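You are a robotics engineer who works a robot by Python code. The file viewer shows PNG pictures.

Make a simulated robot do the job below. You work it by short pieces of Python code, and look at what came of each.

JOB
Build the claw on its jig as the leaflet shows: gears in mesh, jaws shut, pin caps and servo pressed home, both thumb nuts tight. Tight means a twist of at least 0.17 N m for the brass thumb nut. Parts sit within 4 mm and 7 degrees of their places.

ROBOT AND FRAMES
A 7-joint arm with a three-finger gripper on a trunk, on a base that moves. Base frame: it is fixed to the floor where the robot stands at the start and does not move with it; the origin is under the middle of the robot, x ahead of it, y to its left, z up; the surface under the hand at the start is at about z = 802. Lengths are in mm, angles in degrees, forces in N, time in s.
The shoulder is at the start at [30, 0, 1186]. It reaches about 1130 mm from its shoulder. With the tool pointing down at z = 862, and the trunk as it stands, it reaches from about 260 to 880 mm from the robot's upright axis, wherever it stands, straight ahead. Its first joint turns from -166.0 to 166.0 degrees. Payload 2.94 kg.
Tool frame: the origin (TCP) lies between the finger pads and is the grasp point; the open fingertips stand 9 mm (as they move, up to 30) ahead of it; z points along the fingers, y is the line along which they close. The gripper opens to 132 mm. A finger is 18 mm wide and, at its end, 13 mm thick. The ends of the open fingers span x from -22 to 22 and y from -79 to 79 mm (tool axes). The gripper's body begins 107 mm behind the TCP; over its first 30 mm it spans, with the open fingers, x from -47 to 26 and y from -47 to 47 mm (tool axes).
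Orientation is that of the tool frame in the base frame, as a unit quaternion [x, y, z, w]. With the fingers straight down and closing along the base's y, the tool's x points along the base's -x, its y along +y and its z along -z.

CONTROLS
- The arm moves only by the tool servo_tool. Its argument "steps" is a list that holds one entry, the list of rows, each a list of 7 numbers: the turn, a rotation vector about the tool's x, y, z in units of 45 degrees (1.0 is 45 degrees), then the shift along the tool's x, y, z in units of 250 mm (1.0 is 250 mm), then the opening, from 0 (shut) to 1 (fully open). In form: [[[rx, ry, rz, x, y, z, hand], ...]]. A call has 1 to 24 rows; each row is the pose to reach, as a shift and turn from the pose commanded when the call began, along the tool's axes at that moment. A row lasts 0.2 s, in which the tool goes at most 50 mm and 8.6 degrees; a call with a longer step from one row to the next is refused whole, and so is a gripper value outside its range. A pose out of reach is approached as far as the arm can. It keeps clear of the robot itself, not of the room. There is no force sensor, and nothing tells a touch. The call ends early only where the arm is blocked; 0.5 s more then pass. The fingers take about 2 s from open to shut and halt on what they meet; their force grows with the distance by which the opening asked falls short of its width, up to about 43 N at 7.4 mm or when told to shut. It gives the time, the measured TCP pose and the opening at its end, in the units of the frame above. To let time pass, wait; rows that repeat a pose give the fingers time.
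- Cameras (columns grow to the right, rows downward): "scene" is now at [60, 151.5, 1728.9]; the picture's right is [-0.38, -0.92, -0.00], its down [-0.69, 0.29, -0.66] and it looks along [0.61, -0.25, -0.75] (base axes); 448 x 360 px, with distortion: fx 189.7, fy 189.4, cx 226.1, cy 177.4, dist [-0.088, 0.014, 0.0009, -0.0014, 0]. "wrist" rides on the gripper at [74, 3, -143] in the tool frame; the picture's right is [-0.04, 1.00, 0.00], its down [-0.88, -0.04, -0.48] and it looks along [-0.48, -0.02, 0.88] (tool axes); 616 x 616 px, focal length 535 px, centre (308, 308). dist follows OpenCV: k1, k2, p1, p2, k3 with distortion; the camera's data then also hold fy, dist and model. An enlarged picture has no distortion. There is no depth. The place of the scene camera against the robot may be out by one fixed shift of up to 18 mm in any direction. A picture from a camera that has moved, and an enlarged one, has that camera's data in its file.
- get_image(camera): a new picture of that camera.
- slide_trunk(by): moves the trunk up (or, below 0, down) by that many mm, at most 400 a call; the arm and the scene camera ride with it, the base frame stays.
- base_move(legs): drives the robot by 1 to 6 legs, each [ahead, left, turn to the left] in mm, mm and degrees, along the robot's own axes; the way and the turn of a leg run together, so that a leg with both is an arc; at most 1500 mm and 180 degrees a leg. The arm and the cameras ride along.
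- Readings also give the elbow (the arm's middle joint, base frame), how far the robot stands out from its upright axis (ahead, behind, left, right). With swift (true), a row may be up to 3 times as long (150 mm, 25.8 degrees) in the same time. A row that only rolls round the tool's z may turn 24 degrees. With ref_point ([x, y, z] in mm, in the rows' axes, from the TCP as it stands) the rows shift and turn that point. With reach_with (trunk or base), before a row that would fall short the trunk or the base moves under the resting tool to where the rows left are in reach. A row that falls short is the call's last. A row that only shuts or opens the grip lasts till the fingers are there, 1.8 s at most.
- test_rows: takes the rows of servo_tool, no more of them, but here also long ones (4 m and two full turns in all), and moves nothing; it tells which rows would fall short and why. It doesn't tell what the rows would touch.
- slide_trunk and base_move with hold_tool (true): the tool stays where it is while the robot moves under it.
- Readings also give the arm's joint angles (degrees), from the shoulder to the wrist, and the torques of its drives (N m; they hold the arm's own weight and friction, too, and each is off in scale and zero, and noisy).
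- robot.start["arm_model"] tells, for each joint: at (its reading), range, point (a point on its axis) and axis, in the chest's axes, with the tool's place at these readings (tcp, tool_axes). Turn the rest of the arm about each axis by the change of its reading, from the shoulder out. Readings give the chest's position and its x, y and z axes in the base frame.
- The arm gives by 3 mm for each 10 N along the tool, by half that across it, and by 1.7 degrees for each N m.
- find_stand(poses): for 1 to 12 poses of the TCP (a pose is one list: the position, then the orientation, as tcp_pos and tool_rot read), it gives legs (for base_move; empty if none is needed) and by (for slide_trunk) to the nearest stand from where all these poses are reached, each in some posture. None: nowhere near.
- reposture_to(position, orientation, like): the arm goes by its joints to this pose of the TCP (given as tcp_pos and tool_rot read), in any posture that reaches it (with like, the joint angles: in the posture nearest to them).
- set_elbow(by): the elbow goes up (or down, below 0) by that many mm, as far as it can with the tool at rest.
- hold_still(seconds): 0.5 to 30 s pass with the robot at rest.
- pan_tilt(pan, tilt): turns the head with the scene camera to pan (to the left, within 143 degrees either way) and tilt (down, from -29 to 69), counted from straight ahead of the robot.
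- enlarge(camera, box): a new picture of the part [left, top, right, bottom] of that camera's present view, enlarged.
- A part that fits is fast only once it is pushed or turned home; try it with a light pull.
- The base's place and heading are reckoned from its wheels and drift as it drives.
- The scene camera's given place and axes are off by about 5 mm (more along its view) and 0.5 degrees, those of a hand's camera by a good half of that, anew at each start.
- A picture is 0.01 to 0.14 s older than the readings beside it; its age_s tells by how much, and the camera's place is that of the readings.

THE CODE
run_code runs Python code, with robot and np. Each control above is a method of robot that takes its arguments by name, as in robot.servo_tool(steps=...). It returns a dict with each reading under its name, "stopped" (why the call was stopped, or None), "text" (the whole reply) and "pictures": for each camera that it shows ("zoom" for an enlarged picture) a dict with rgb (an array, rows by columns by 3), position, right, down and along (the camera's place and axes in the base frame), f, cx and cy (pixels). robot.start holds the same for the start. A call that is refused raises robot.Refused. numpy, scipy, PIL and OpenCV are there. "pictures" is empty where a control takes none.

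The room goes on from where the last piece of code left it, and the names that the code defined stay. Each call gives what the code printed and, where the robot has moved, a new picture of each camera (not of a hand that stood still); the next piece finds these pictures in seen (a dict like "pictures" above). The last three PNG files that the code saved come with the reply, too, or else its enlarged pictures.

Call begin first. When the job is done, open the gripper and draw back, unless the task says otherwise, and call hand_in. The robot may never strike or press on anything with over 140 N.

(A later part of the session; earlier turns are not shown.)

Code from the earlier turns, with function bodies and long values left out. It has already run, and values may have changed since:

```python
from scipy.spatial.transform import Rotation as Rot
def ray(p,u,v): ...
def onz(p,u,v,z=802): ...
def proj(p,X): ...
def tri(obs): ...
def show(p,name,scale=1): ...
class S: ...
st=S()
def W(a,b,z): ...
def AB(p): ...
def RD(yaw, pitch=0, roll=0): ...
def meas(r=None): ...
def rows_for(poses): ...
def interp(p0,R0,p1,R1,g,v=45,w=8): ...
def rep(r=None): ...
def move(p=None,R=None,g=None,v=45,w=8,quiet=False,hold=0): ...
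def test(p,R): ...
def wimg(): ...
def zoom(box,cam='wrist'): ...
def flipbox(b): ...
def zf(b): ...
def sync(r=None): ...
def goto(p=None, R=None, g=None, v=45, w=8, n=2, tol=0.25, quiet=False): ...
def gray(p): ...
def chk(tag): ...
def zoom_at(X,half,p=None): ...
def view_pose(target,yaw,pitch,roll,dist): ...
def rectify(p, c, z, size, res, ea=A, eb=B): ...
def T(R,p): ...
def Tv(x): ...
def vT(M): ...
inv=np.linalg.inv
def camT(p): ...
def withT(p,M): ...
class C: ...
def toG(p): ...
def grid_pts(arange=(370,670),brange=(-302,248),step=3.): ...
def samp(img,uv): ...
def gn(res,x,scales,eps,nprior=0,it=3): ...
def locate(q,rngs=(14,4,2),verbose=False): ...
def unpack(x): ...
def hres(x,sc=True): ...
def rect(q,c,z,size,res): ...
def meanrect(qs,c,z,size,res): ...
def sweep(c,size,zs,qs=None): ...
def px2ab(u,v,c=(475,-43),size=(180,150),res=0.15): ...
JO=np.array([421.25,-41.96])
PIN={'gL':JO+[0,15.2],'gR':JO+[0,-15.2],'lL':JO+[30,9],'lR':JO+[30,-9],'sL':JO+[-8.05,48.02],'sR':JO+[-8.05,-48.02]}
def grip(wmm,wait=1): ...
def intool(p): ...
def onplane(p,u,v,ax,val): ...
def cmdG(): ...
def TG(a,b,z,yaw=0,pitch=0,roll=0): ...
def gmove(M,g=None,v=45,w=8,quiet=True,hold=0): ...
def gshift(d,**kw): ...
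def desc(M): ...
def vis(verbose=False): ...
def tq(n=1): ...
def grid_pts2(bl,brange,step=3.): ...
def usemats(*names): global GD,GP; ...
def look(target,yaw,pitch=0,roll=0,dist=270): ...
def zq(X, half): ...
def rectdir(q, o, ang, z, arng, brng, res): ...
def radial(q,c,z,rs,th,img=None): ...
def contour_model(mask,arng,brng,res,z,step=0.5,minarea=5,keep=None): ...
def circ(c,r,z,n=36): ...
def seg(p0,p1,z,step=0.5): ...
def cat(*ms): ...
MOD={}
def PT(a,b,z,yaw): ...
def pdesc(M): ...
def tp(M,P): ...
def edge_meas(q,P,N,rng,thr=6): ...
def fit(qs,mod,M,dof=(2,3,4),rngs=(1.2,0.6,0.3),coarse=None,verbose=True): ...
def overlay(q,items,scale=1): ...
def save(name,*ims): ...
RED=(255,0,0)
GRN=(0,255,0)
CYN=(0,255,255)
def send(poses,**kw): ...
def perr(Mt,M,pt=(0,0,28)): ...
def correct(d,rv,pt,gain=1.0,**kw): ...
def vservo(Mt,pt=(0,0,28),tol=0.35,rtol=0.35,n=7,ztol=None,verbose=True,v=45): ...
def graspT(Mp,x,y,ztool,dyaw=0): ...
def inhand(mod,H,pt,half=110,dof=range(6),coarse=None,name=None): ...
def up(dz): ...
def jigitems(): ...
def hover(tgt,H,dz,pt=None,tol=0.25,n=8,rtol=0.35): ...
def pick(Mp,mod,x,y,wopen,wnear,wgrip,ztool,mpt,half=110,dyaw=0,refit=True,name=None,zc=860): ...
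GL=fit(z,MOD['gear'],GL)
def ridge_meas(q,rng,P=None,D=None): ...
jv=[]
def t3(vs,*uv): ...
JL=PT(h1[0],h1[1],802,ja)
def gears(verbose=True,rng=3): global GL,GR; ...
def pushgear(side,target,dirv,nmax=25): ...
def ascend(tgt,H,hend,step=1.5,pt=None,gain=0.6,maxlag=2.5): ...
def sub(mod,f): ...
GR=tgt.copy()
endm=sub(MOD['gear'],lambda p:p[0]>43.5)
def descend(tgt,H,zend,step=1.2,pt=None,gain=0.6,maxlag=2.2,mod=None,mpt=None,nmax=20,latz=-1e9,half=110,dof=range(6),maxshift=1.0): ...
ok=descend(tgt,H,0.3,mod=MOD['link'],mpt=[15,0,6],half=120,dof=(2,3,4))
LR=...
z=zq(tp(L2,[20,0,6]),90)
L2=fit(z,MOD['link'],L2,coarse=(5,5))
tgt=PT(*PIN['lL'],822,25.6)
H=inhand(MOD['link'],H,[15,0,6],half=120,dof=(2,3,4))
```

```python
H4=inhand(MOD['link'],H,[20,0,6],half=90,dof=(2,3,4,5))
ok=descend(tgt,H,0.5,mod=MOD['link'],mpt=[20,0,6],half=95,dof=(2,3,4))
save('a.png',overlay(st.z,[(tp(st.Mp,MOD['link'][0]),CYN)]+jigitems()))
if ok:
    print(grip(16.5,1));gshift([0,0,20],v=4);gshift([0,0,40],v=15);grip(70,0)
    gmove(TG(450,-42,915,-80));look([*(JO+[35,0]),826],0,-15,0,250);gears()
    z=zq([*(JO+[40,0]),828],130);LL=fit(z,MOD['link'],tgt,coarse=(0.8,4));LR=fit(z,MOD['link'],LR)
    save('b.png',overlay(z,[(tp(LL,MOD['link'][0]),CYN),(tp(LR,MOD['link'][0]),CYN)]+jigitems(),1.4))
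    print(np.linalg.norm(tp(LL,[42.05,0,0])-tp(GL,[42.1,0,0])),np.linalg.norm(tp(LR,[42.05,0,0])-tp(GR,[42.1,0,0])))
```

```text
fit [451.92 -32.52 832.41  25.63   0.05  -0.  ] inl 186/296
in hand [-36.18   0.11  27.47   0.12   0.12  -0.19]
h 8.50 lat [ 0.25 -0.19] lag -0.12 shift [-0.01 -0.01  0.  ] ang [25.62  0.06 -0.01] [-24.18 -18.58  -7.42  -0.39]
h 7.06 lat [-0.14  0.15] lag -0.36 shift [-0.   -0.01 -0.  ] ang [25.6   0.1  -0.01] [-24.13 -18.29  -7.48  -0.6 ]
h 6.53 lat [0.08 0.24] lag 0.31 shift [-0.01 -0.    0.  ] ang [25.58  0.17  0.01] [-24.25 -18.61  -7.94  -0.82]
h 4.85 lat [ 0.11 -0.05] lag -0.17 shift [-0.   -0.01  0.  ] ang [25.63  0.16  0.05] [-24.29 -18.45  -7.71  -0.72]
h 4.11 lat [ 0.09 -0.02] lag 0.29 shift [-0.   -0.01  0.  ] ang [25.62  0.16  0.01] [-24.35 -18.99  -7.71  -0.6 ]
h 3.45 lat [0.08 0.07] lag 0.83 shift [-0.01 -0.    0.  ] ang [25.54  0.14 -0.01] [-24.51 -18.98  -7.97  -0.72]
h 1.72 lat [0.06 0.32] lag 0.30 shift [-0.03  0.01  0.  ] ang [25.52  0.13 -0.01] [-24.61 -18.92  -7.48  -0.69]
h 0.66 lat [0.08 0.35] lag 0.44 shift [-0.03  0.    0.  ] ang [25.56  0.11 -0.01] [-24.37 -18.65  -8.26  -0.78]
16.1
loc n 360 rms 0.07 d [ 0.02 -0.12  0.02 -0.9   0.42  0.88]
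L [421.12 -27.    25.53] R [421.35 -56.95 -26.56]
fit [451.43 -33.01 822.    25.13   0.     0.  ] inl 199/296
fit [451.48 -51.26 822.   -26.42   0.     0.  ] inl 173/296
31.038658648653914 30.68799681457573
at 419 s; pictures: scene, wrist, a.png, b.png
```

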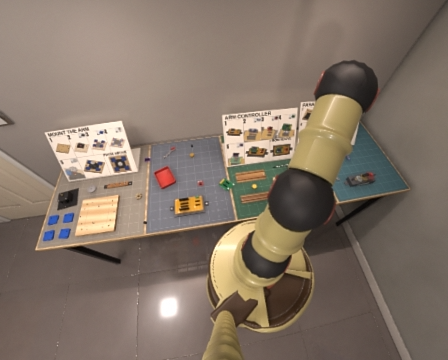

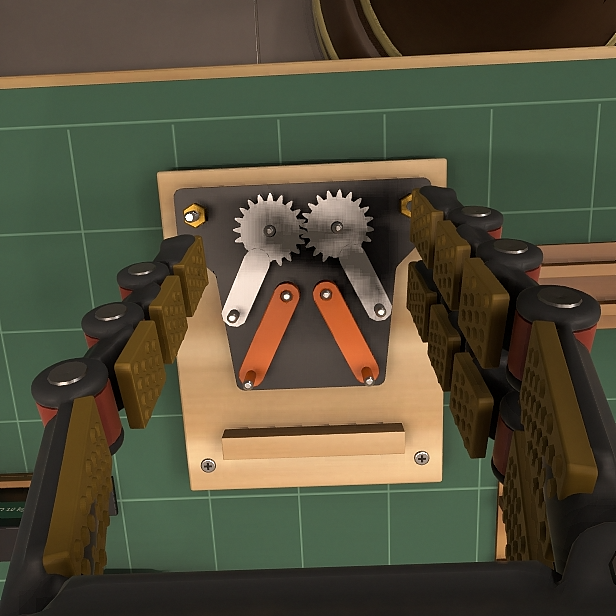

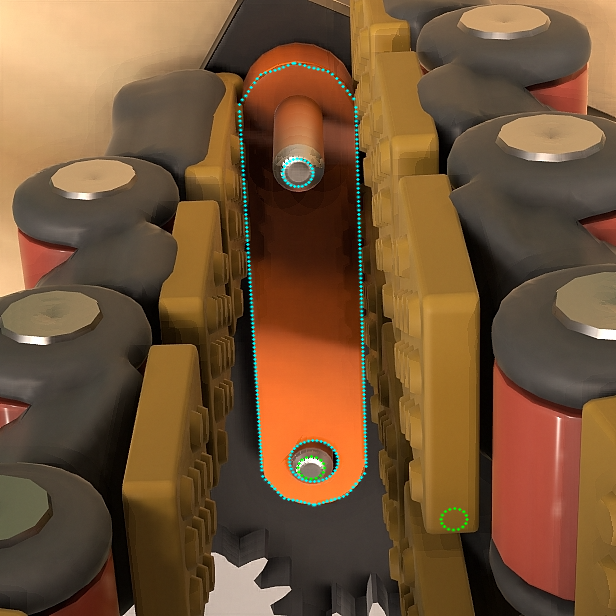

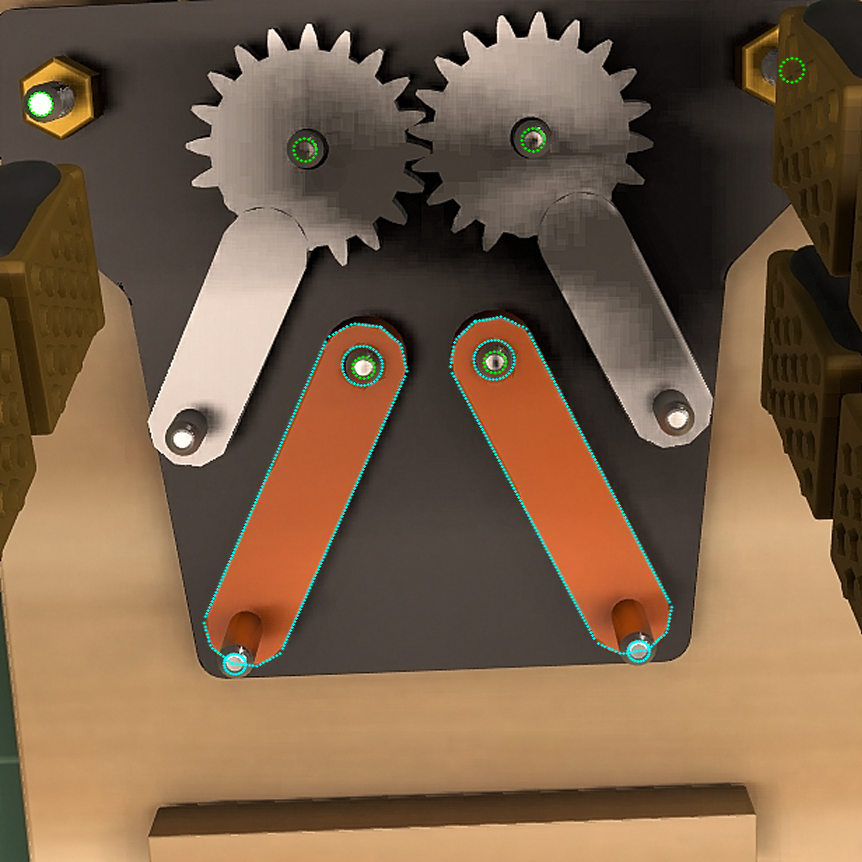

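```python
ZJ=5.6
padc=np.array([[69.53,-18.32],[96.48,-12.84],[95.14,-6.87],[68.29,-12.26]])
je=(np.array([0,0,ZJ])+(np.array([42,0,0])+endm[0]*[-1,1,0])*[1.04,1.06,0],endm[1]*[-1,1,1])
MOD['jawL']=cat(seg((0,-6.2),(29,-6.2),ZJ),seg((30,6.2),(0,6.2),ZJ),je,circ((0,0),2.8,ZJ),circ((30.65,0),2.8,ZJ),
   seg((65,-3.25),(36,4.2),ZJ),seg((45,-10.1),(63,-15.15),ZJ),seg((90,1.1),(68,-3.1),ZJ))
MOD['jawR']=(MOD['jawL'][0]*[1,-1,1],MOD['jawL'][1]*[1,-1,1])
fit(jv,MOD['jawL'],JL,dof=range(6));JL=fit(jv,MOD['jawL'],JL)
for g in jv: fit(g,MOD['jawL'],JL)
save('a.png',*[overlay(g,[(tp(JL,MOD['jawL'][0]),(0,0,255))]) for g in jv])
```

```text
fit [ 486.09 -364.05  802.23   36.31   -1.36    2.24] inl 415/1080
fit [ 485.97 -363.87  802.     36.34    0.      0.  ] inl 356/1080
fit [ 485.91 -363.99  802.     36.36    0.      0.  ] inl 112/360
fit [ 485.76 -363.71  802.     36.14    0.      0.  ] inl 130/360
fit [ 486.08 -363.83  802.     36.37    0.      0.  ] inl 140/360
at 419 s; pictures: a.png
```

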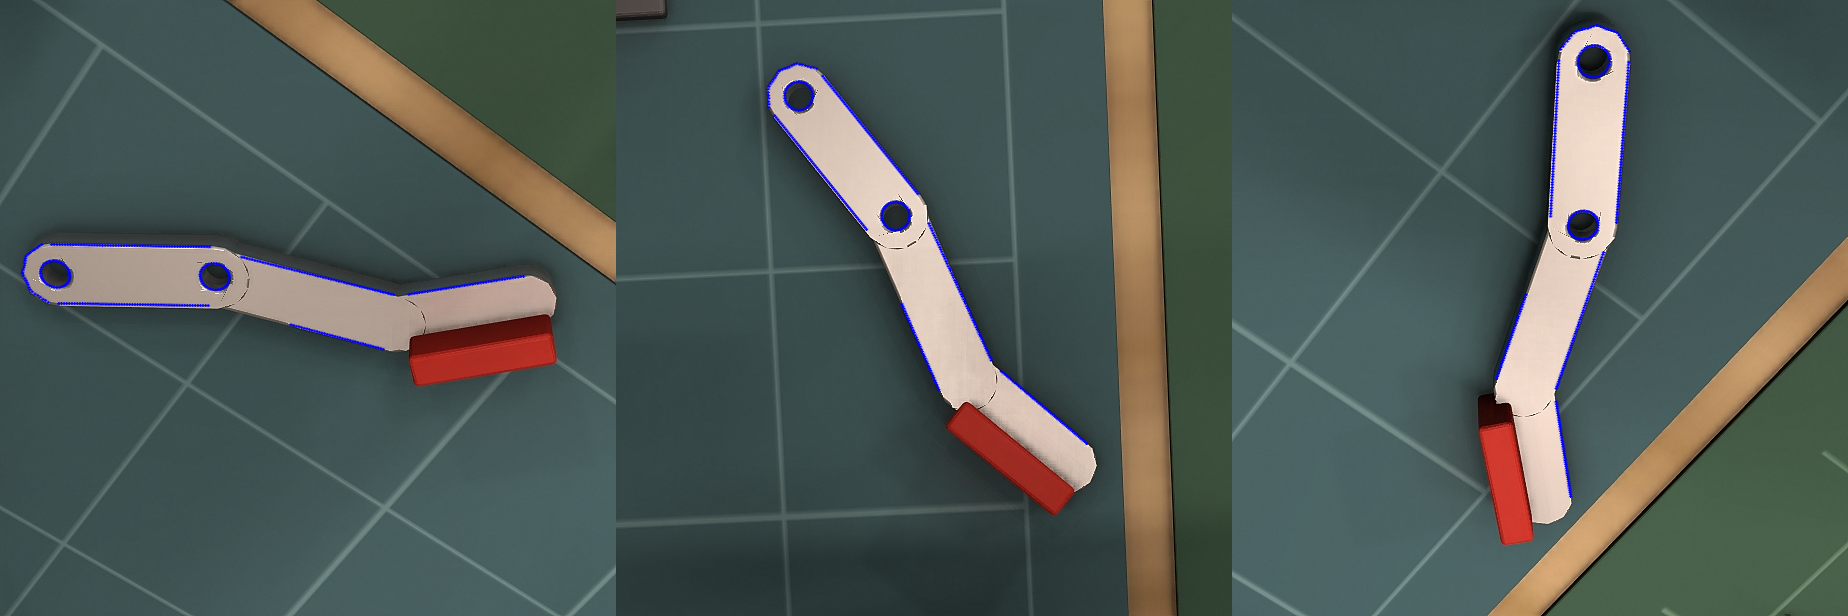

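```python
ZJ=5.5
je=(np.array([0,0,ZJ])+(np.array([42,0,0])+endm[0]*[-1,1,0])*[1.07,1.1,0],endm[1]*[-1,1,1])
MOD['jawL']=cat(seg((0,-6.45),(29,-6.45),ZJ),seg((30,6.45),(0,6.45),ZJ),je,circ((0,0),2.8,5.6,60),circ((30.65,0),2.8,5.6,60),
   seg((65,-3.25),(36,4.3),ZJ),seg((45,-10.2),(63,-15.15),ZJ),seg((90,1.1),(68,-3.1),ZJ))
MOD['jawR']=(MOD['jawL'][0]*[1,-1,1],MOD['jawL'][1]*[1,-1,1])
JL=fit(jv,MOD['jawL'],JL)
gshift([0,0,25]);grip(22,0);usemats('green','teal')
gmove(graspT(JL,15,0,910))
H=pick(JL,MOD['jawL'],15,0,22,14.5,7,831.2,[35,-3,6],half=130,name='a.png')
H0=H.copy()
gshift([0,0,10],v=5);gshift([0,0,75],v=25)
H=inhand(MOD['jawL'],H,[35,-3,6],half=130,dof=(2,3,4),name='b.png')
H6=inhand(MOD['jawL'],H,[35,-3,6],half=130)
```

```text
fit [ 486.27 -363.85  802.     36.47    0.      0.  ] inl 540/1224
servo it 1 err [ 0.09  0.58 -0.18] [ 0.11  0.12 -0.22] at [ 498.36 -355.71  860.18   36.68    0.12   -0.11] n 370
fit [ 486.31 -363.77  802.     36.43    0.      0.  ] inl 268/408
servo it 3 err [-0.13  0.02  0.54] [0.07 0.04 0.21] at [ 498.67 -355.09  833.86   36.21    0.04   -0.07] n 277
down [ 497.94 -354.56  831.85   36.22    0.04   -0.07]
grip 14.3 12.3
fit [ 486.21 -363.88  802.     36.35    0.      0.  ] inl 216/408
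in hand [ 14.77  -0.01  30.12 179.87   0.13   0.15]
fit [ 486.19 -362.74  888.29   36.36    0.      0.  ] inl 204/408
in hand [ 14.75  -0.03  30.12 179.87   0.13   0.15]
fit [ 485.73 -362.98  889.63   36.3     0.85    0.27] inl 221/408
in hand [ 15.27   0.06  28.78 179.93  -0.71  -0.14]
at 432 s; pictures: scene, wrist, a.png, b.png
```

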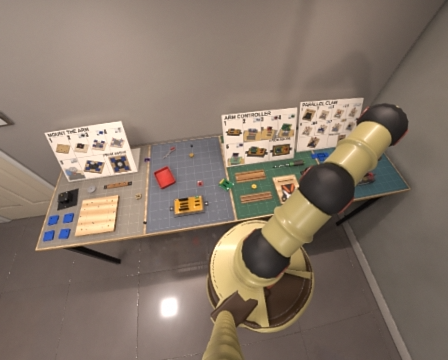

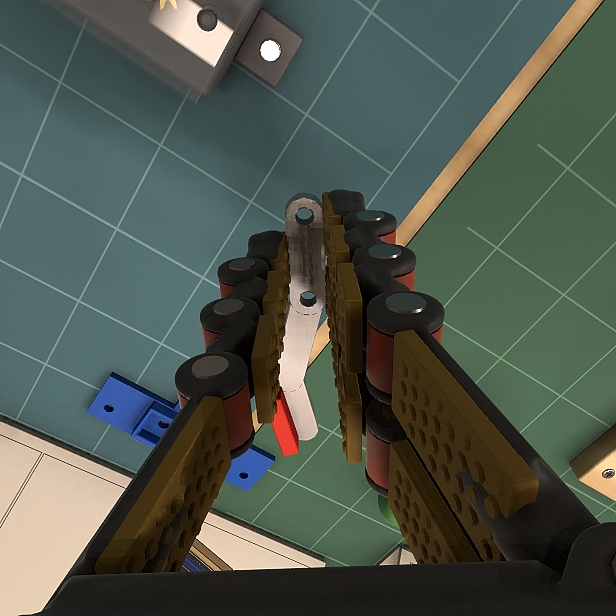

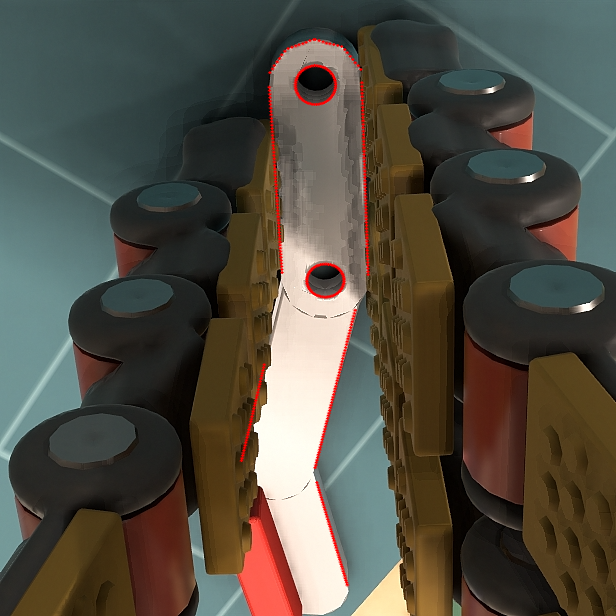

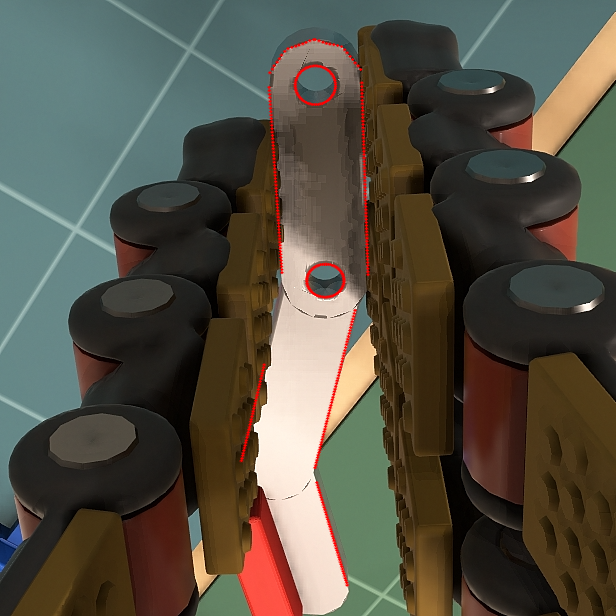

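```python
def jawtarget(G,L):
    p1=tp(G,[42.1,0,0]);p2=tp(L,[42.05,0,0]);d=(p2-p1)[:2];an=np.degrees(np.arctan2(d[1],d[0]));m=(p1+p2)[:2]/2-d/np.linalg.norm(d)*15.325
    print('spacing',np.linalg.norm(d),'angle',an);return PT(m[0],m[1],828.0,an)
def pinitems(*ms): return [(circ(tp(M,[42.08,0,0]),1.5,zt,16)[0],GRN) for M,zt in ms]
usemats('green')
tgt=jawtarget(GL,LL)
gmove(up(55)@tgt@inv(H),v=30)
hover(tgt,H,28,tol=1.0,n=3,pt=[30.65,0,0])
H=inhand(MOD['jawL'],H,[35,-3,6],half=130,dof=(2,3,4));gears()
hover(tgt,H,16,tol=0.35,n=6,pt=[30.65,0,0],rtol=0.3)
H=inhand(MOD['jawL'],H,[15,0,6],half=110,dof=(2,3,4))
save('a.png',overlay(st.z,[(tp(st.Mp,MOD['jawL'][0]),RED)]+jigitems()+pinitems((GL,835.4),(LL,841.75)),1.4))
```

```text
spacing 31.0384975588004 angle -11.71555943303031
servo it 1 err [-0.62 -0.22  0.64] [0.09 0.23 0.18] at [474.3  -11.66 885.38 -12.02   0.14   0.08] n 337
fit [459.95  -8.54 855.23 -11.91  -0.23   0.1 ] inl 202/408
in hand [ 14.74   0.01  30.12 179.89   0.13   0.15]
L [421.15 -27.08  25.56] R [421.36 -57.04 -26.55]
servo it 4 err [ 0.16  0.06 -0.05] [0.05 0.07 0.2 ] at [473.59 -12.   874.11 -12.02  -0.02   0.13] n 325
fit [459.16  -8.86 844.01 -11.81  -0.07   0.04] inl 162/408
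in hand [ 14.74   0.    30.12 179.78   0.13   0.15]
at 439 s; pictures: scene, wrist, a.png
```

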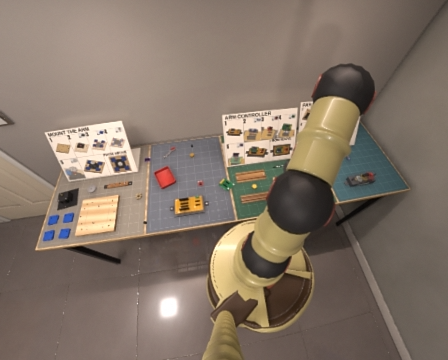

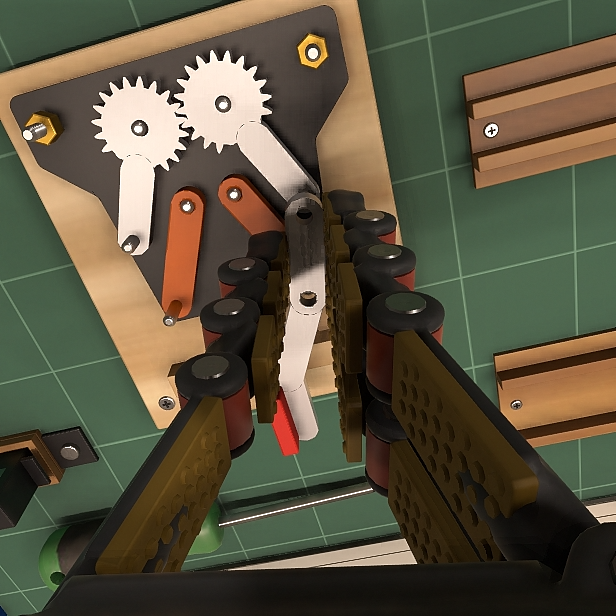

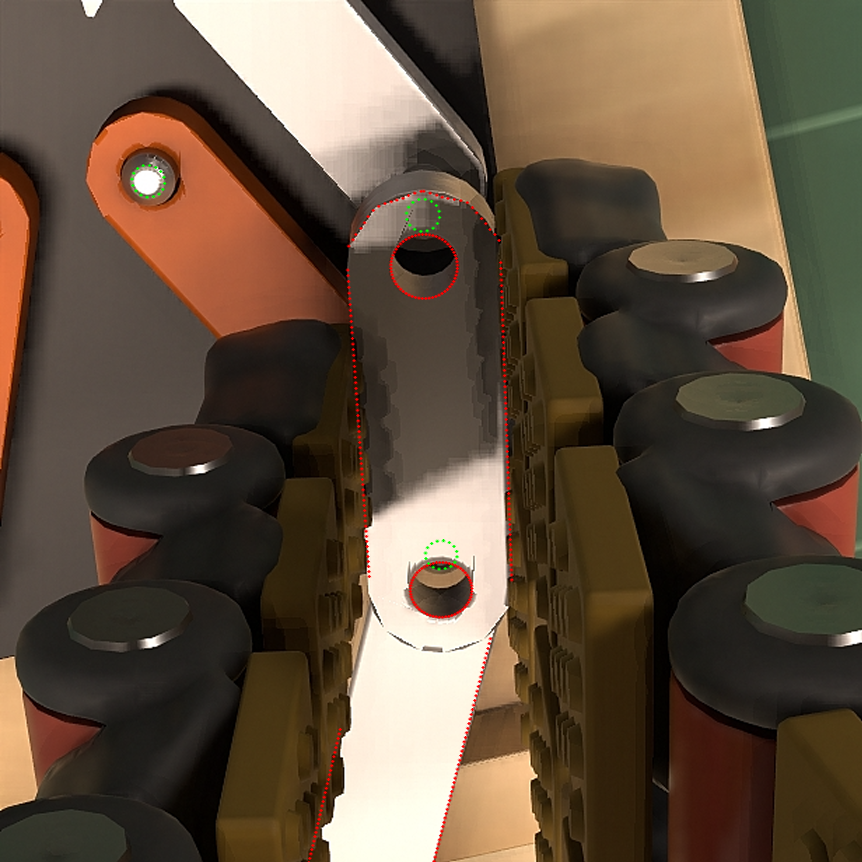

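```python
ok=descend(tgt,H,8.8,step=1.0,pt=[30.65,0,0],mod=MOD['jawL'],mpt=[15,0,6],half=110,dof=(2,3,4))
save('a.png',overlay(st.z,[(tp(st.Mp,MOD['jawL'][0]),RED)]+jigitems()+pinitems((GL,835.4),(LL,841.75)),1.2))
if ok:
    ok=descend(tgt,H,0.4,step=1.0,pt=[0,0,0],mod=MOD['jawL'],mpt=[15,0,6],half=110,dof=(2,3,4))
    save('b.png',overlay(st.z,[(tp(st.Mp,MOD['jawL'][0]),RED)]+jigitems()+pinitems((GL,835.4),(LL,841.75)),1.2))
```

```text
h 15.55 lat [0.7  0.14] lag 0.50 shift [-0.01  0.01 -0.  ] ang [-11.79  -0.08   0.04] [-23.46 -18.24  -7.15  -0.42]
h 15.11 lat [-0.5  0.6] lag 1.06 shift [ 0.  0. -0.] ang [-11.53   0.08   0.01] [-22.75 -18.01  -7.26  -0.27]
h 13.22 lat [ 0.07 -0.55] lag 0.16 shift [-0.02  0.01  0.  ] ang [-11.54   0.12  -0.01] [-23.37 -18.09  -7.51  -0.38]
h 12.52 lat [-0.35 -0.27] lag 0.47 shift [-0.    0.01  0.  ] ang [-11.56   0.11  -0.02] [-23.58 -17.89  -8.01  -0.43]
h 11.66 lat [0.36 0.82] lag 0.61 shift [-0.02  0.02  0.  ] ang [-11.47   0.07  -0.04] [-24.12 -17.73  -6.77  -0.29]
h 9.86 lat [-0.02  1.13] lag -0.19 shift [ 0.01  0.02 -0.  ] ang [-11.62   0.11  -0.02] [-24.34 -17.85  -6.8   -0.41]
h 9.38 lat [-0.11  0.03] lag 0.33 shift [ 0.02  0.01 -0.  ] ang [-11.57   0.1    0.01] [-23.73 -17.78  -6.98  -0.32]
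h 8.60 lat [ 0.74 -0.22] lag 0.13 shift [-0.02  0.03  0.  ] ang [-11.55   0.11  -0.02] [-24.07 -18.26  -7.18  -0.26]
h 7.65 lat [0.08 0.29] lag -0.00 shift [-0.02  0.04  0.  ] ang [-11.55   0.1   -0.01] [-23.34 -17.86  -7.03  -0.38]
h 6.92 lat [-0.27 -0.49] lag 0.27 shift [-0.01  0.03  0.  ] ang [-11.55   0.12  -0.02] [-23.15 -17.91  -7.25  -0.41]
h 5.49 lat [ 0.04 -0.38] lag -0.17 shift [-0.04  0.01  0.  ] ang [-11.5    0.1   -0.02] [-23.39 -17.96  -7.31  -0.31]
h 4.80 lat [-0.25 -0.22] lag 0.14 shift [-0.05  0.    0.  ] ang [-11.47   0.1   -0.02] [-23.66 -17.99  -7.47  -0.29]
h 3.90 lat [ 0.31 -0.1 ] lag 0.24 shift [-0.05  0.01  0.  ] ang [-11.48   0.08  -0.01] [-23.36 -18.04  -6.54  -0.36]
h 3.11 lat [0.1 0.1] lag 0.45 shift [-0.06  0.01  0.  ] ang [-11.46   0.11  -0.02] [-23.38 -17.85  -6.88  -0.42]
h 2.33 lat [-0.35 -0.71] lag 0.67 shift [-0.03  0.    0.  ] ang [-11.47   0.11   0.01] [-23.78 -18.13  -7.11  -0.28]
h 0.48 lat [0.5  0.46] lag -0.18 shift [-0.08 -0.    0.  ] ang [-11.47   0.1   -0.04] [-24.06 -18.    -6.81  -0.29]
at 448 s; pictures: scene, wrist, a.png, b.png
```

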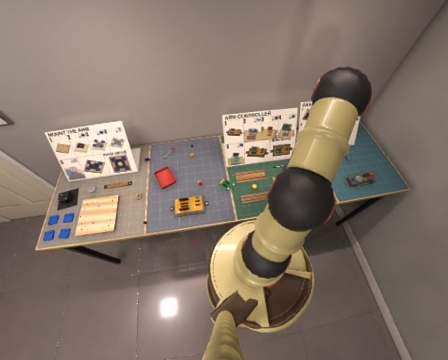

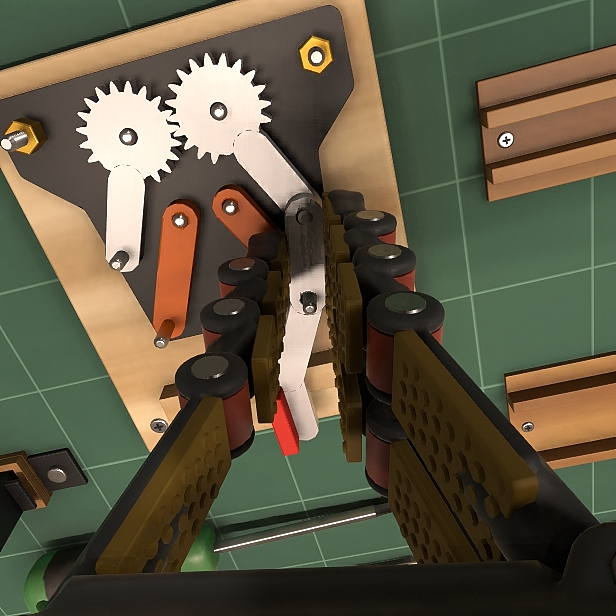

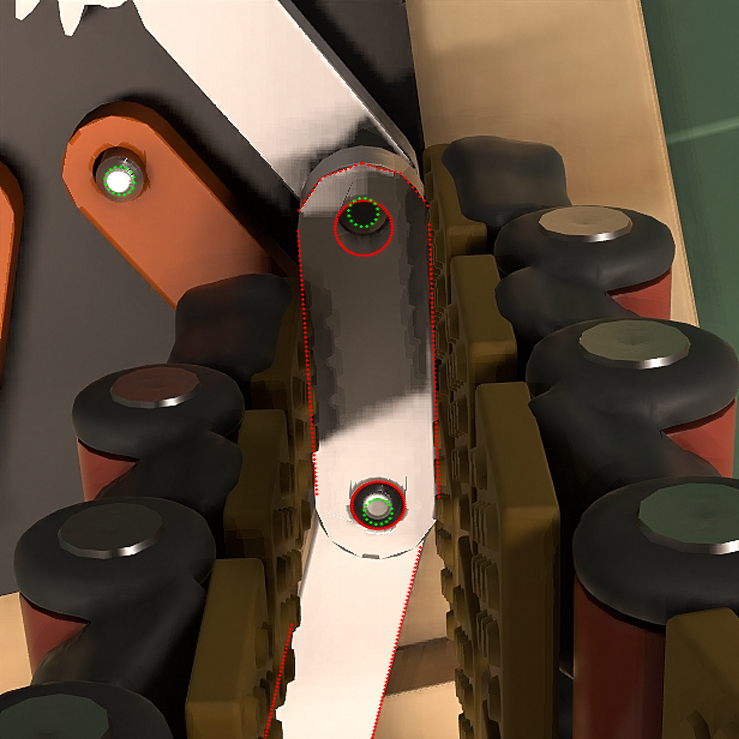

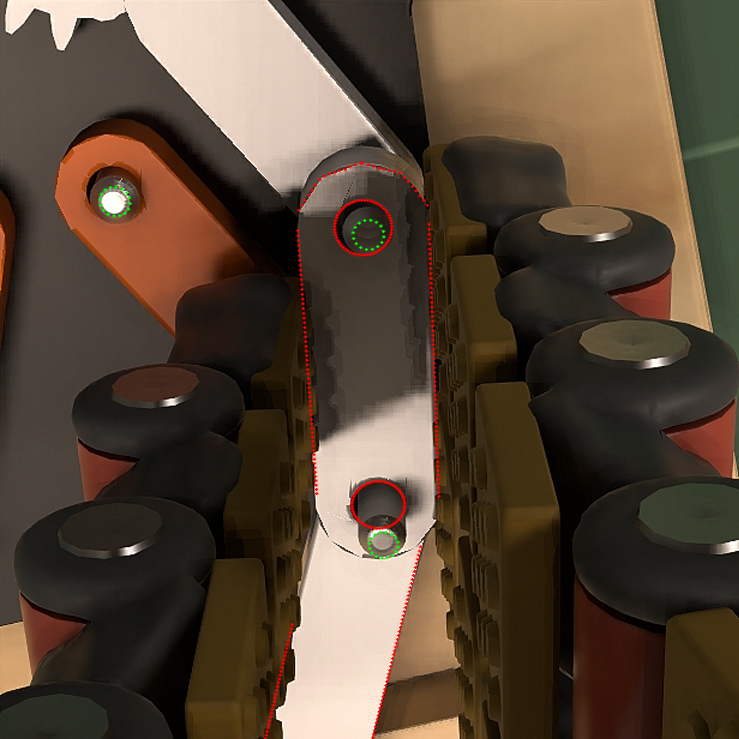

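```python
print(grip(17,1));gshift([0,0,20],v=4);gshift([0,0,35],v=15);grip(70,0)
look([*(JO+[55,0]),828],0,-15,0,250);gears()
z=zq([*(JO+[70,0]),828],160);JLp=fit(z,MOD['jawL'],tgt,coarse=(1.2,2));LL=fit(z,MOD['link'],LL);LR=fit(z,MOD['link'],LR)
save('a.png',overlay(z,[(tp(JLp,MOD['jawL'][0]),RED),(tp(LR,MOD['link'][0]),CYN)]+jigitems(),1.4))
gshift([0,0,30]);gmove(TG(500,300,945,10));usemats('blue')
gmove(TG(770,590,930,10));vis(True)
save('b.png',rect(st.q,(850,600),802,(200,240),0.25))
```

```text
16.4
loc n 410 rms 0.11 d [-0.07 -0.08  0.02 -1.19 -1.14 -0.53]
L [421.04 -27.05  25.73] R [421.28 -57.01 -26.45]
fit [458.91  -9.04 828.   -11.51   0.     0.  ] inl 187/408
fit [450.91 -33.16 822.    25.62   0.     0.  ] inl 144/296
fit [451.42 -51.27 822.   -26.43   0.     0.  ] inl 164/296
loc n 503 rms 0.08 d [-0.19  0.02 -0.04  0.45 -0.32 -1.69]
at 461 s; pictures: scene, wrist, a.png, b.png
```

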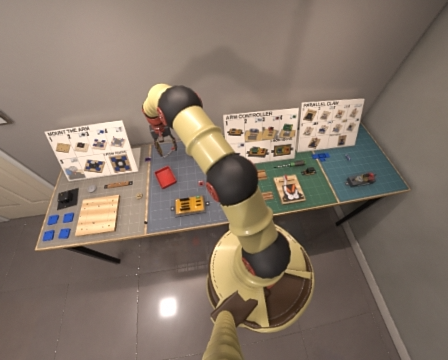

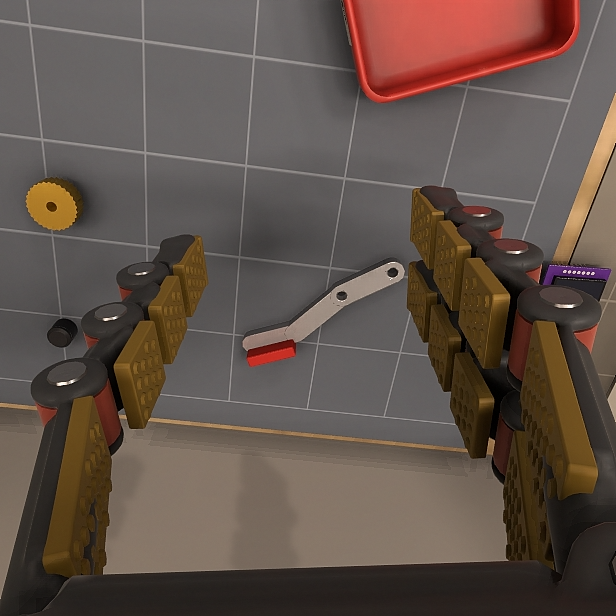

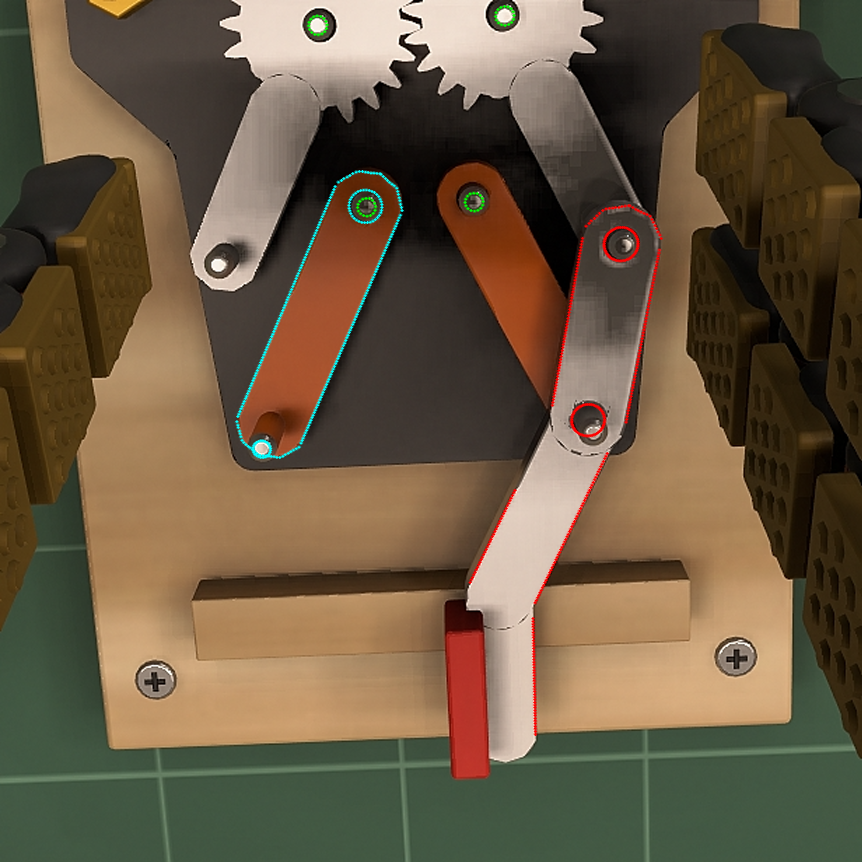

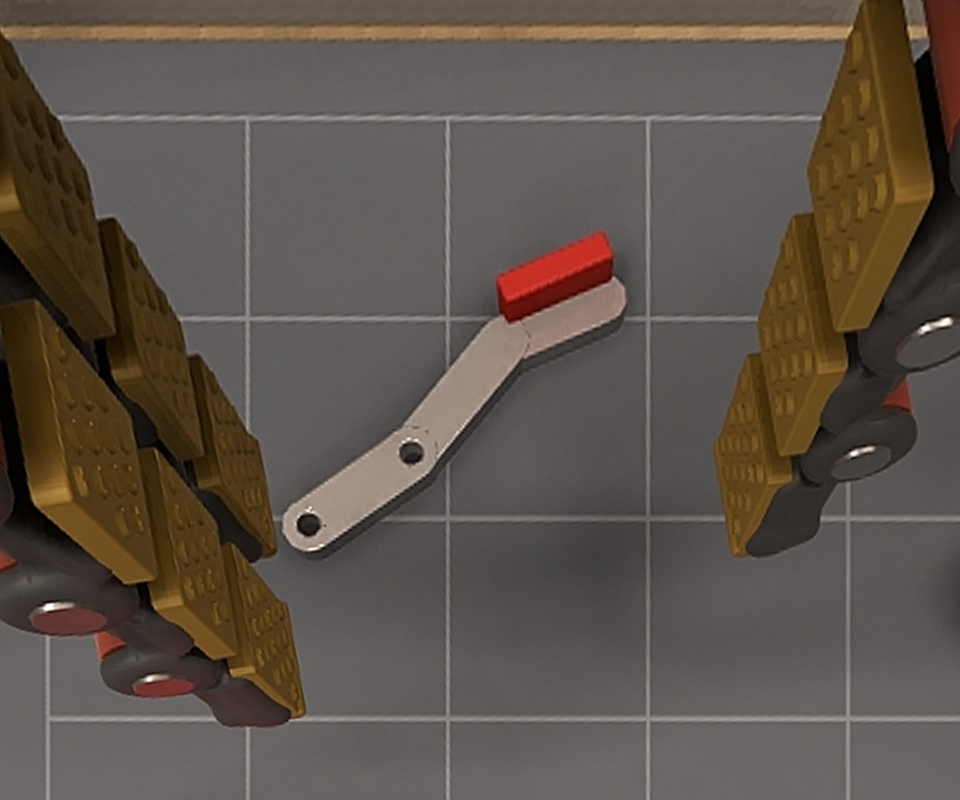

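```python
z=zq([840,605,808],110);JR=fit(z,MOD['jawR'],PT(816.5,641.5,802,-54.8),coarse=(3,3))
grip(22,0)
Mb=inv(C.GB)@graspT(JR,6.5,0,831);print(test(Mb[:3,3],Rot.from_matrix(Mb[:3,:3])))
gmove(graspT(JR,6.5,0,900));rep()
H=pick(JR,MOD['jawR'],6.5,0,22,14.5,7,831.2,[35,3,6],half=130,name='a.png')
H0=H.copy()
gshift([0,0,10],v=5);gshift([0,0,85],v=25)
H=inhand(MOD['jawR'],H,[35,3,6],half=130,dof=(2,3,4),name='b.png')
```

```text
fit [816.4  641.53 802.   -55.22   0.     0.  ] inl 187/408
every row is in reach
t 465.5 p [1034.1  136.1  897. ] err [ 2.74 -0.74 -4.18] rerr [-0.13  0.38 -0.23] w 22.2 q [2.6, 58.7, 14.9, 46.4, -0.2, 59.8, 83.4]
servo it 3 err [-0.12  0.57  0.24] [-0.17  0.04  0.15] at [819.96 635.37 859.76 -55.37   0.04   0.17] n 432
fit [816.43 641.27 802.   -55.26   0.     0.  ] inl 249/408
servo it 0 err [-0.24  0.24 -0.01] [-0.17  0.02  0.11] at [820.11 635.43 834.41 -55.37   0.02   0.17] n 338
down [819.68 634.87 830.89 -55.36   0.02   0.16]
grip 14.0 12.7
fit [816.33 640.24 802.   -55.6    0.     0.  ] inl 184/408
in hand [   6.42    0.27   28.85 -179.77    0.04   -0.11]
fit [815.01 641.38 895.85 -55.58  -0.02  -0.02] inl 145/408
in hand [   6.44    0.26   28.85 -179.79    0.04   -0.11]
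at 476 s; pictures: scene, wrist, a.png, b.png
```

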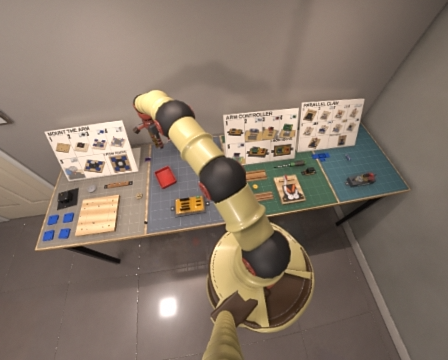

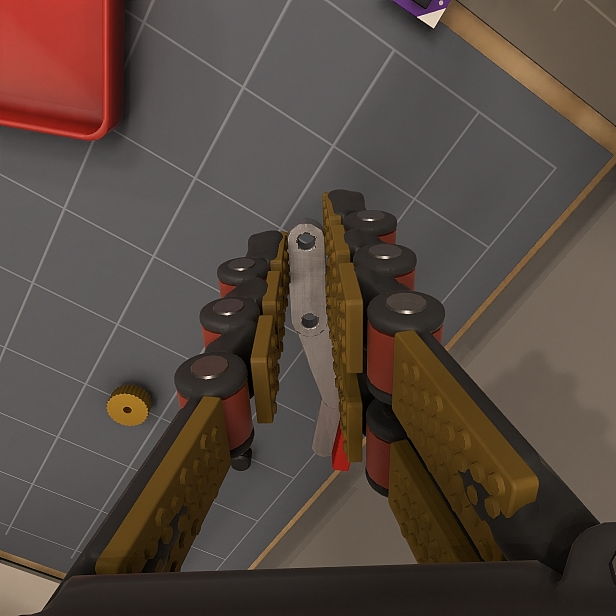

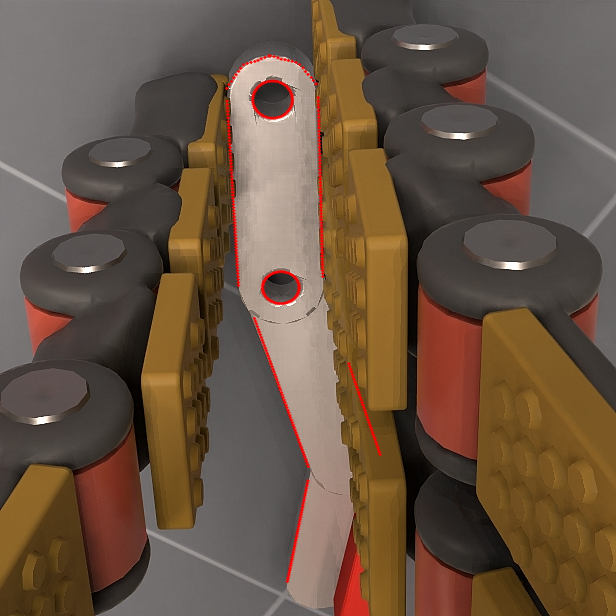

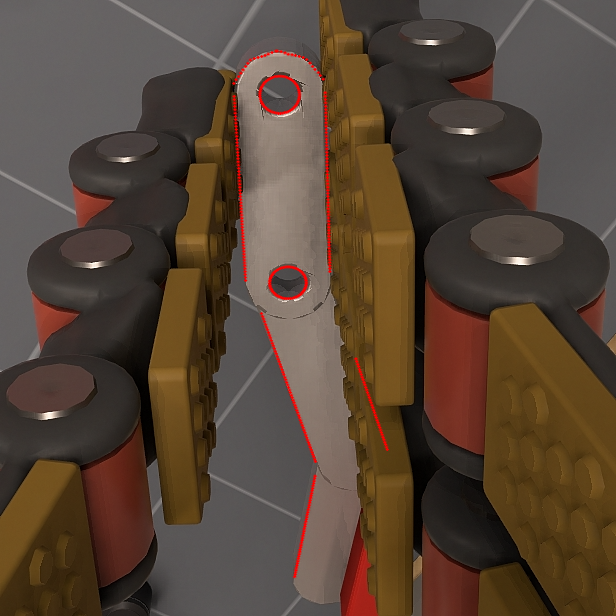

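```python
gmove(TG(660,540,935,-55),v=35);gmove(TG(480,300,935,-20),v=35);usemats('green')
tgt=jawtarget(GR,LR)
gmove(up(65)@tgt@inv(H),v=30)
hover(tgt,H,32,tol=1.0,n=3,pt=[30.65,0,0]);gears()
print('pads',tp(JLp,np.c_[padc[:2],[0,0]])[:,1],tp(tgt,np.c_[padc[:2]*[1,-1],[0,0]])[:,1])
H=inhand(MOD['jawR'],H,[35,3,6],half=130,dof=(2,3,4))
hover(tgt,H,16.5,tol=0.35,n=6,pt=[30.65,0,0],rtol=0.3)
H=inhand(MOD['jawR'],H,[25,0,6],half=130,dof=(2,3,4))
save('a.png',overlay(st.z,[(tp(st.Mp,MOD['jawR'][0]),RED)]+jigitems()+pinitems((GR,835.4),(LR,841.75)),1.4))
```

```text
spacing 30.6505400909272 angle 10.854880052554103
servo it 3 err [-0.67 -0.01  0.4 ] [ 0.13 -0.24  0.07] at [466.14 -74.63 888.55  11.    -0.26  -0.24] n 351
L [421.1  -26.99  25.69] R [421.33 -56.98 -26.48]
pads [-40.86 -40.87] [-44.67 -44.98]
fit [459.6  -75.71 859.73  10.64   0.24   0.13] inl 180/408
in hand [   6.48    0.28   28.85 -179.65    0.04   -0.11]
servo it 3 err [ 0.16 -0.2   0.44] [ 0.16 -0.04  0.15] at [465.24 -74.38 872.93  11.06  -0.06  -0.27] n 313
fit [458.81 -75.51 844.1   10.72   0.04   0.16] inl 171/408
in hand [   6.47    0.25   28.85 -179.67    0.04   -0.11]
at 489 s; pictures: scene, wrist, a.png
```

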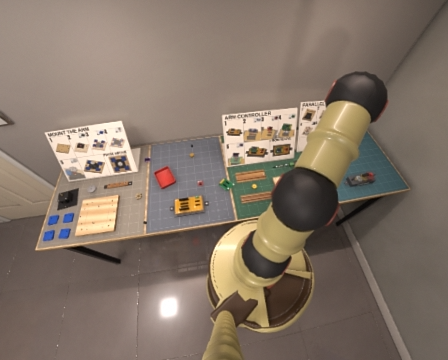

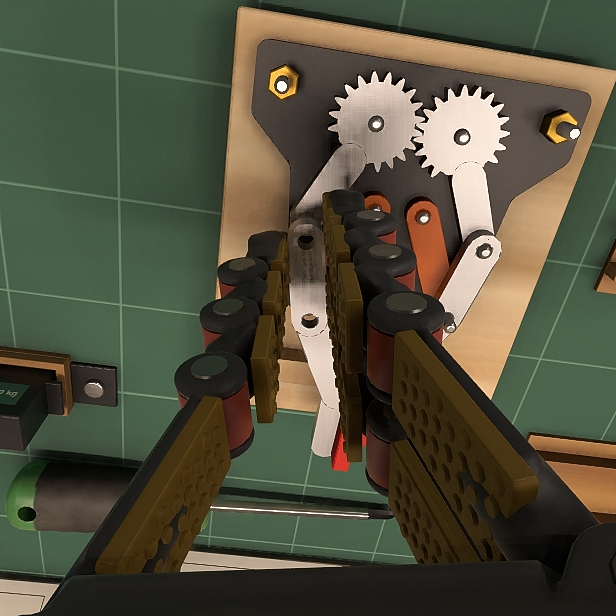

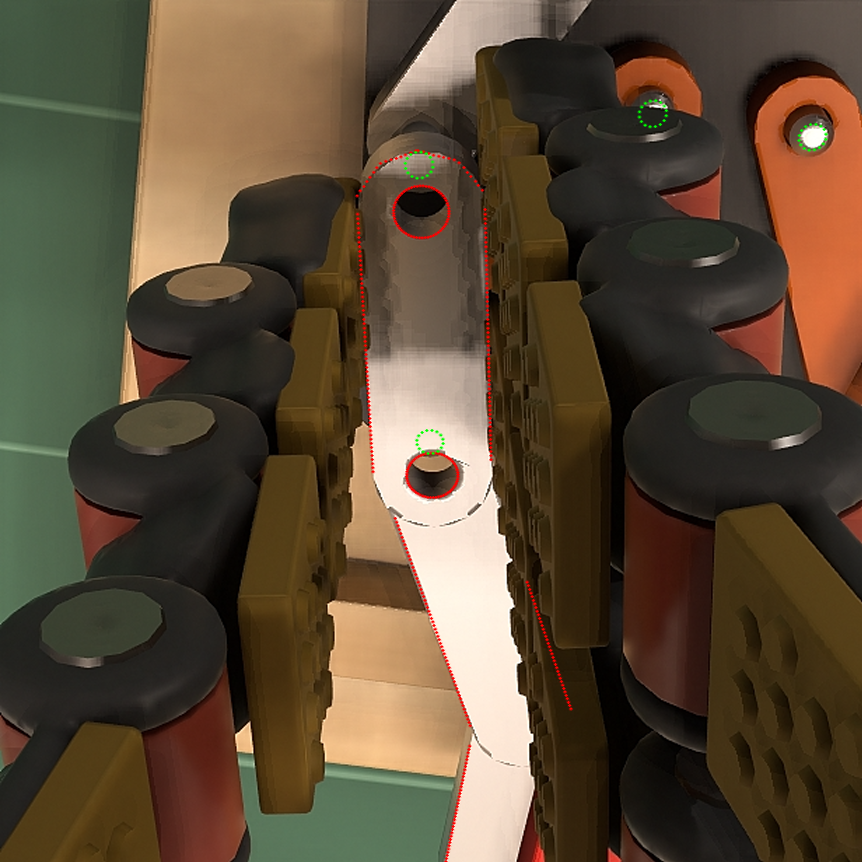

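```python
ok=descend(tgt,H,8.8,step=1.0,pt=[30.65,0,0],mod=MOD['jawR'],mpt=[20,0,6],half=110,dof=(2,3,4),gain=0.5)
save('a.png',overlay(st.z,[(tp(st.Mp,MOD['jawR'][0]),RED)]+jigitems()+pinitems((GR,835.4),(LR,841.75)),1.2))
if ok:
    ok=descend(tgt,H,0.5,step=1.0,pt=[0,0,0],mod=MOD['jawR'],mpt=[20,0,6],half=110,dof=(2,3,4),gain=0.5)
    save('b.png',overlay(st.z,[(tp(st.Mp,MOD['jawR'][0]),RED)]+jigitems()+pinitems((GR,835.4),(LR,841.75)),1.2))
```

```text
h 16.00 lat [ 0.21 -0.15] lag 0.94 shift [-0.01  0.02 -0.  ] ang [10.73  0.05  0.17] [-24.98 -18.98  -7.96  -0.35]
h 15.22 lat [-0.1  0.1] lag 1.16 shift [-0.01  0.01 -0.  ] ang [10.71  0.06  0.16] [-25.51 -18.98  -7.55  -0.37]
h 13.39 lat [-0.44  0.4 ] lag 0.33 shift [-0.    0.01 -0.  ] ang [10.68  0.05  0.17] [-25.77 -18.8   -7.58  -0.43]
h 12.72 lat [0.41 0.35] lag 0.66 shift [-0.02  0.01 -0.  ] ang [10.71  0.03  0.17] [-24.81 -18.86  -7.31  -0.35]
h 11.09 lat [-0.15 -0.24] lag 0.03 shift [ 0.01  0.02 -0.  ] ang [10.69  0.05  0.17] [-24.93 -18.68  -7.87  -0.45]
h 10.32 lat [-0.39 -0.01] lag 0.26 shift [-0.01  0.03 -0.  ] ang [10.7   0.06  0.17] [-25.23 -18.98  -7.85  -0.44]
h 8.21 lat [-0.6   0.23] lag -0.85 shift [ 0.02  0.01 -0.  ] ang [10.7   0.08  0.15] [-25.63 -19.47  -7.8   -0.5 ]
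h 7.56 lat [0.03 0.28] lag 0.29 shift [ 0.02  0.03 -0.  ] ang [10.7   0.03  0.18] [-25.62 -18.53  -7.23  -0.37]
h 6.72 lat [-0.34 -0.59] lag 0.45 shift [-0.    0.04 -0.  ] ang [10.64  0.06  0.19] [-25.79 -18.64  -7.62  -0.36]
h 5.86 lat [-0.16 -0.23] lag 0.59 shift [ 0.02  0.02 -0.  ] ang [10.66  0.06  0.17] [-24.92 -19.22  -7.82  -0.29]
h 5.03 lat [ 0.46 -0.2 ] lag 0.77 shift [-0.01  0.01 -0.  ] ang [10.7   0.04  0.17] [-25.65 -18.66  -7.17  -0.38]
h 4.15 lat [-0.6   0.06] lag 0.88 shift [-0.02  0.03 -0.  ] ang [10.66  0.11  0.15] [-26.43 -18.69  -7.53  -0.55]
h 2.38 lat [0.19 0.14] lag 0.12 shift [-0.01  0.03 -0.  ] ang [10.64  0.05  0.16] [-25.68 -18.85  -7.54  -0.47]
h 1.53 lat [ 0.23 -0.17] lag 0.26 shift [-0.02  0.04 -0.  ] ang [10.62  0.06  0.18] [-25.3  -18.94  -7.6   -0.33]
h 0.86 lat [0.82 0.12] lag 0.59 shift [ 0.    0.04 -0.  ] ang [10.63  0.04  0.18] [-25.15 -18.35  -6.91  -0.33]
h 0.81 lat [0.85 0.15] lag 0.89 shift [ 0.01  0.06 -0.  ] ang [10.55  0.03  0.2 ] [-25.21 -18.33  -6.99  -0.17]
h 0.14 lat [-0.52 -0.63] lag 0.53 shift [-0.01  0.1  -0.  ] ang [10.43  0.06  0.17] [-25.23 -19.03  -7.6   -0.37]
at 498 s; pictures: scene, wrist, a.png, b.png
```

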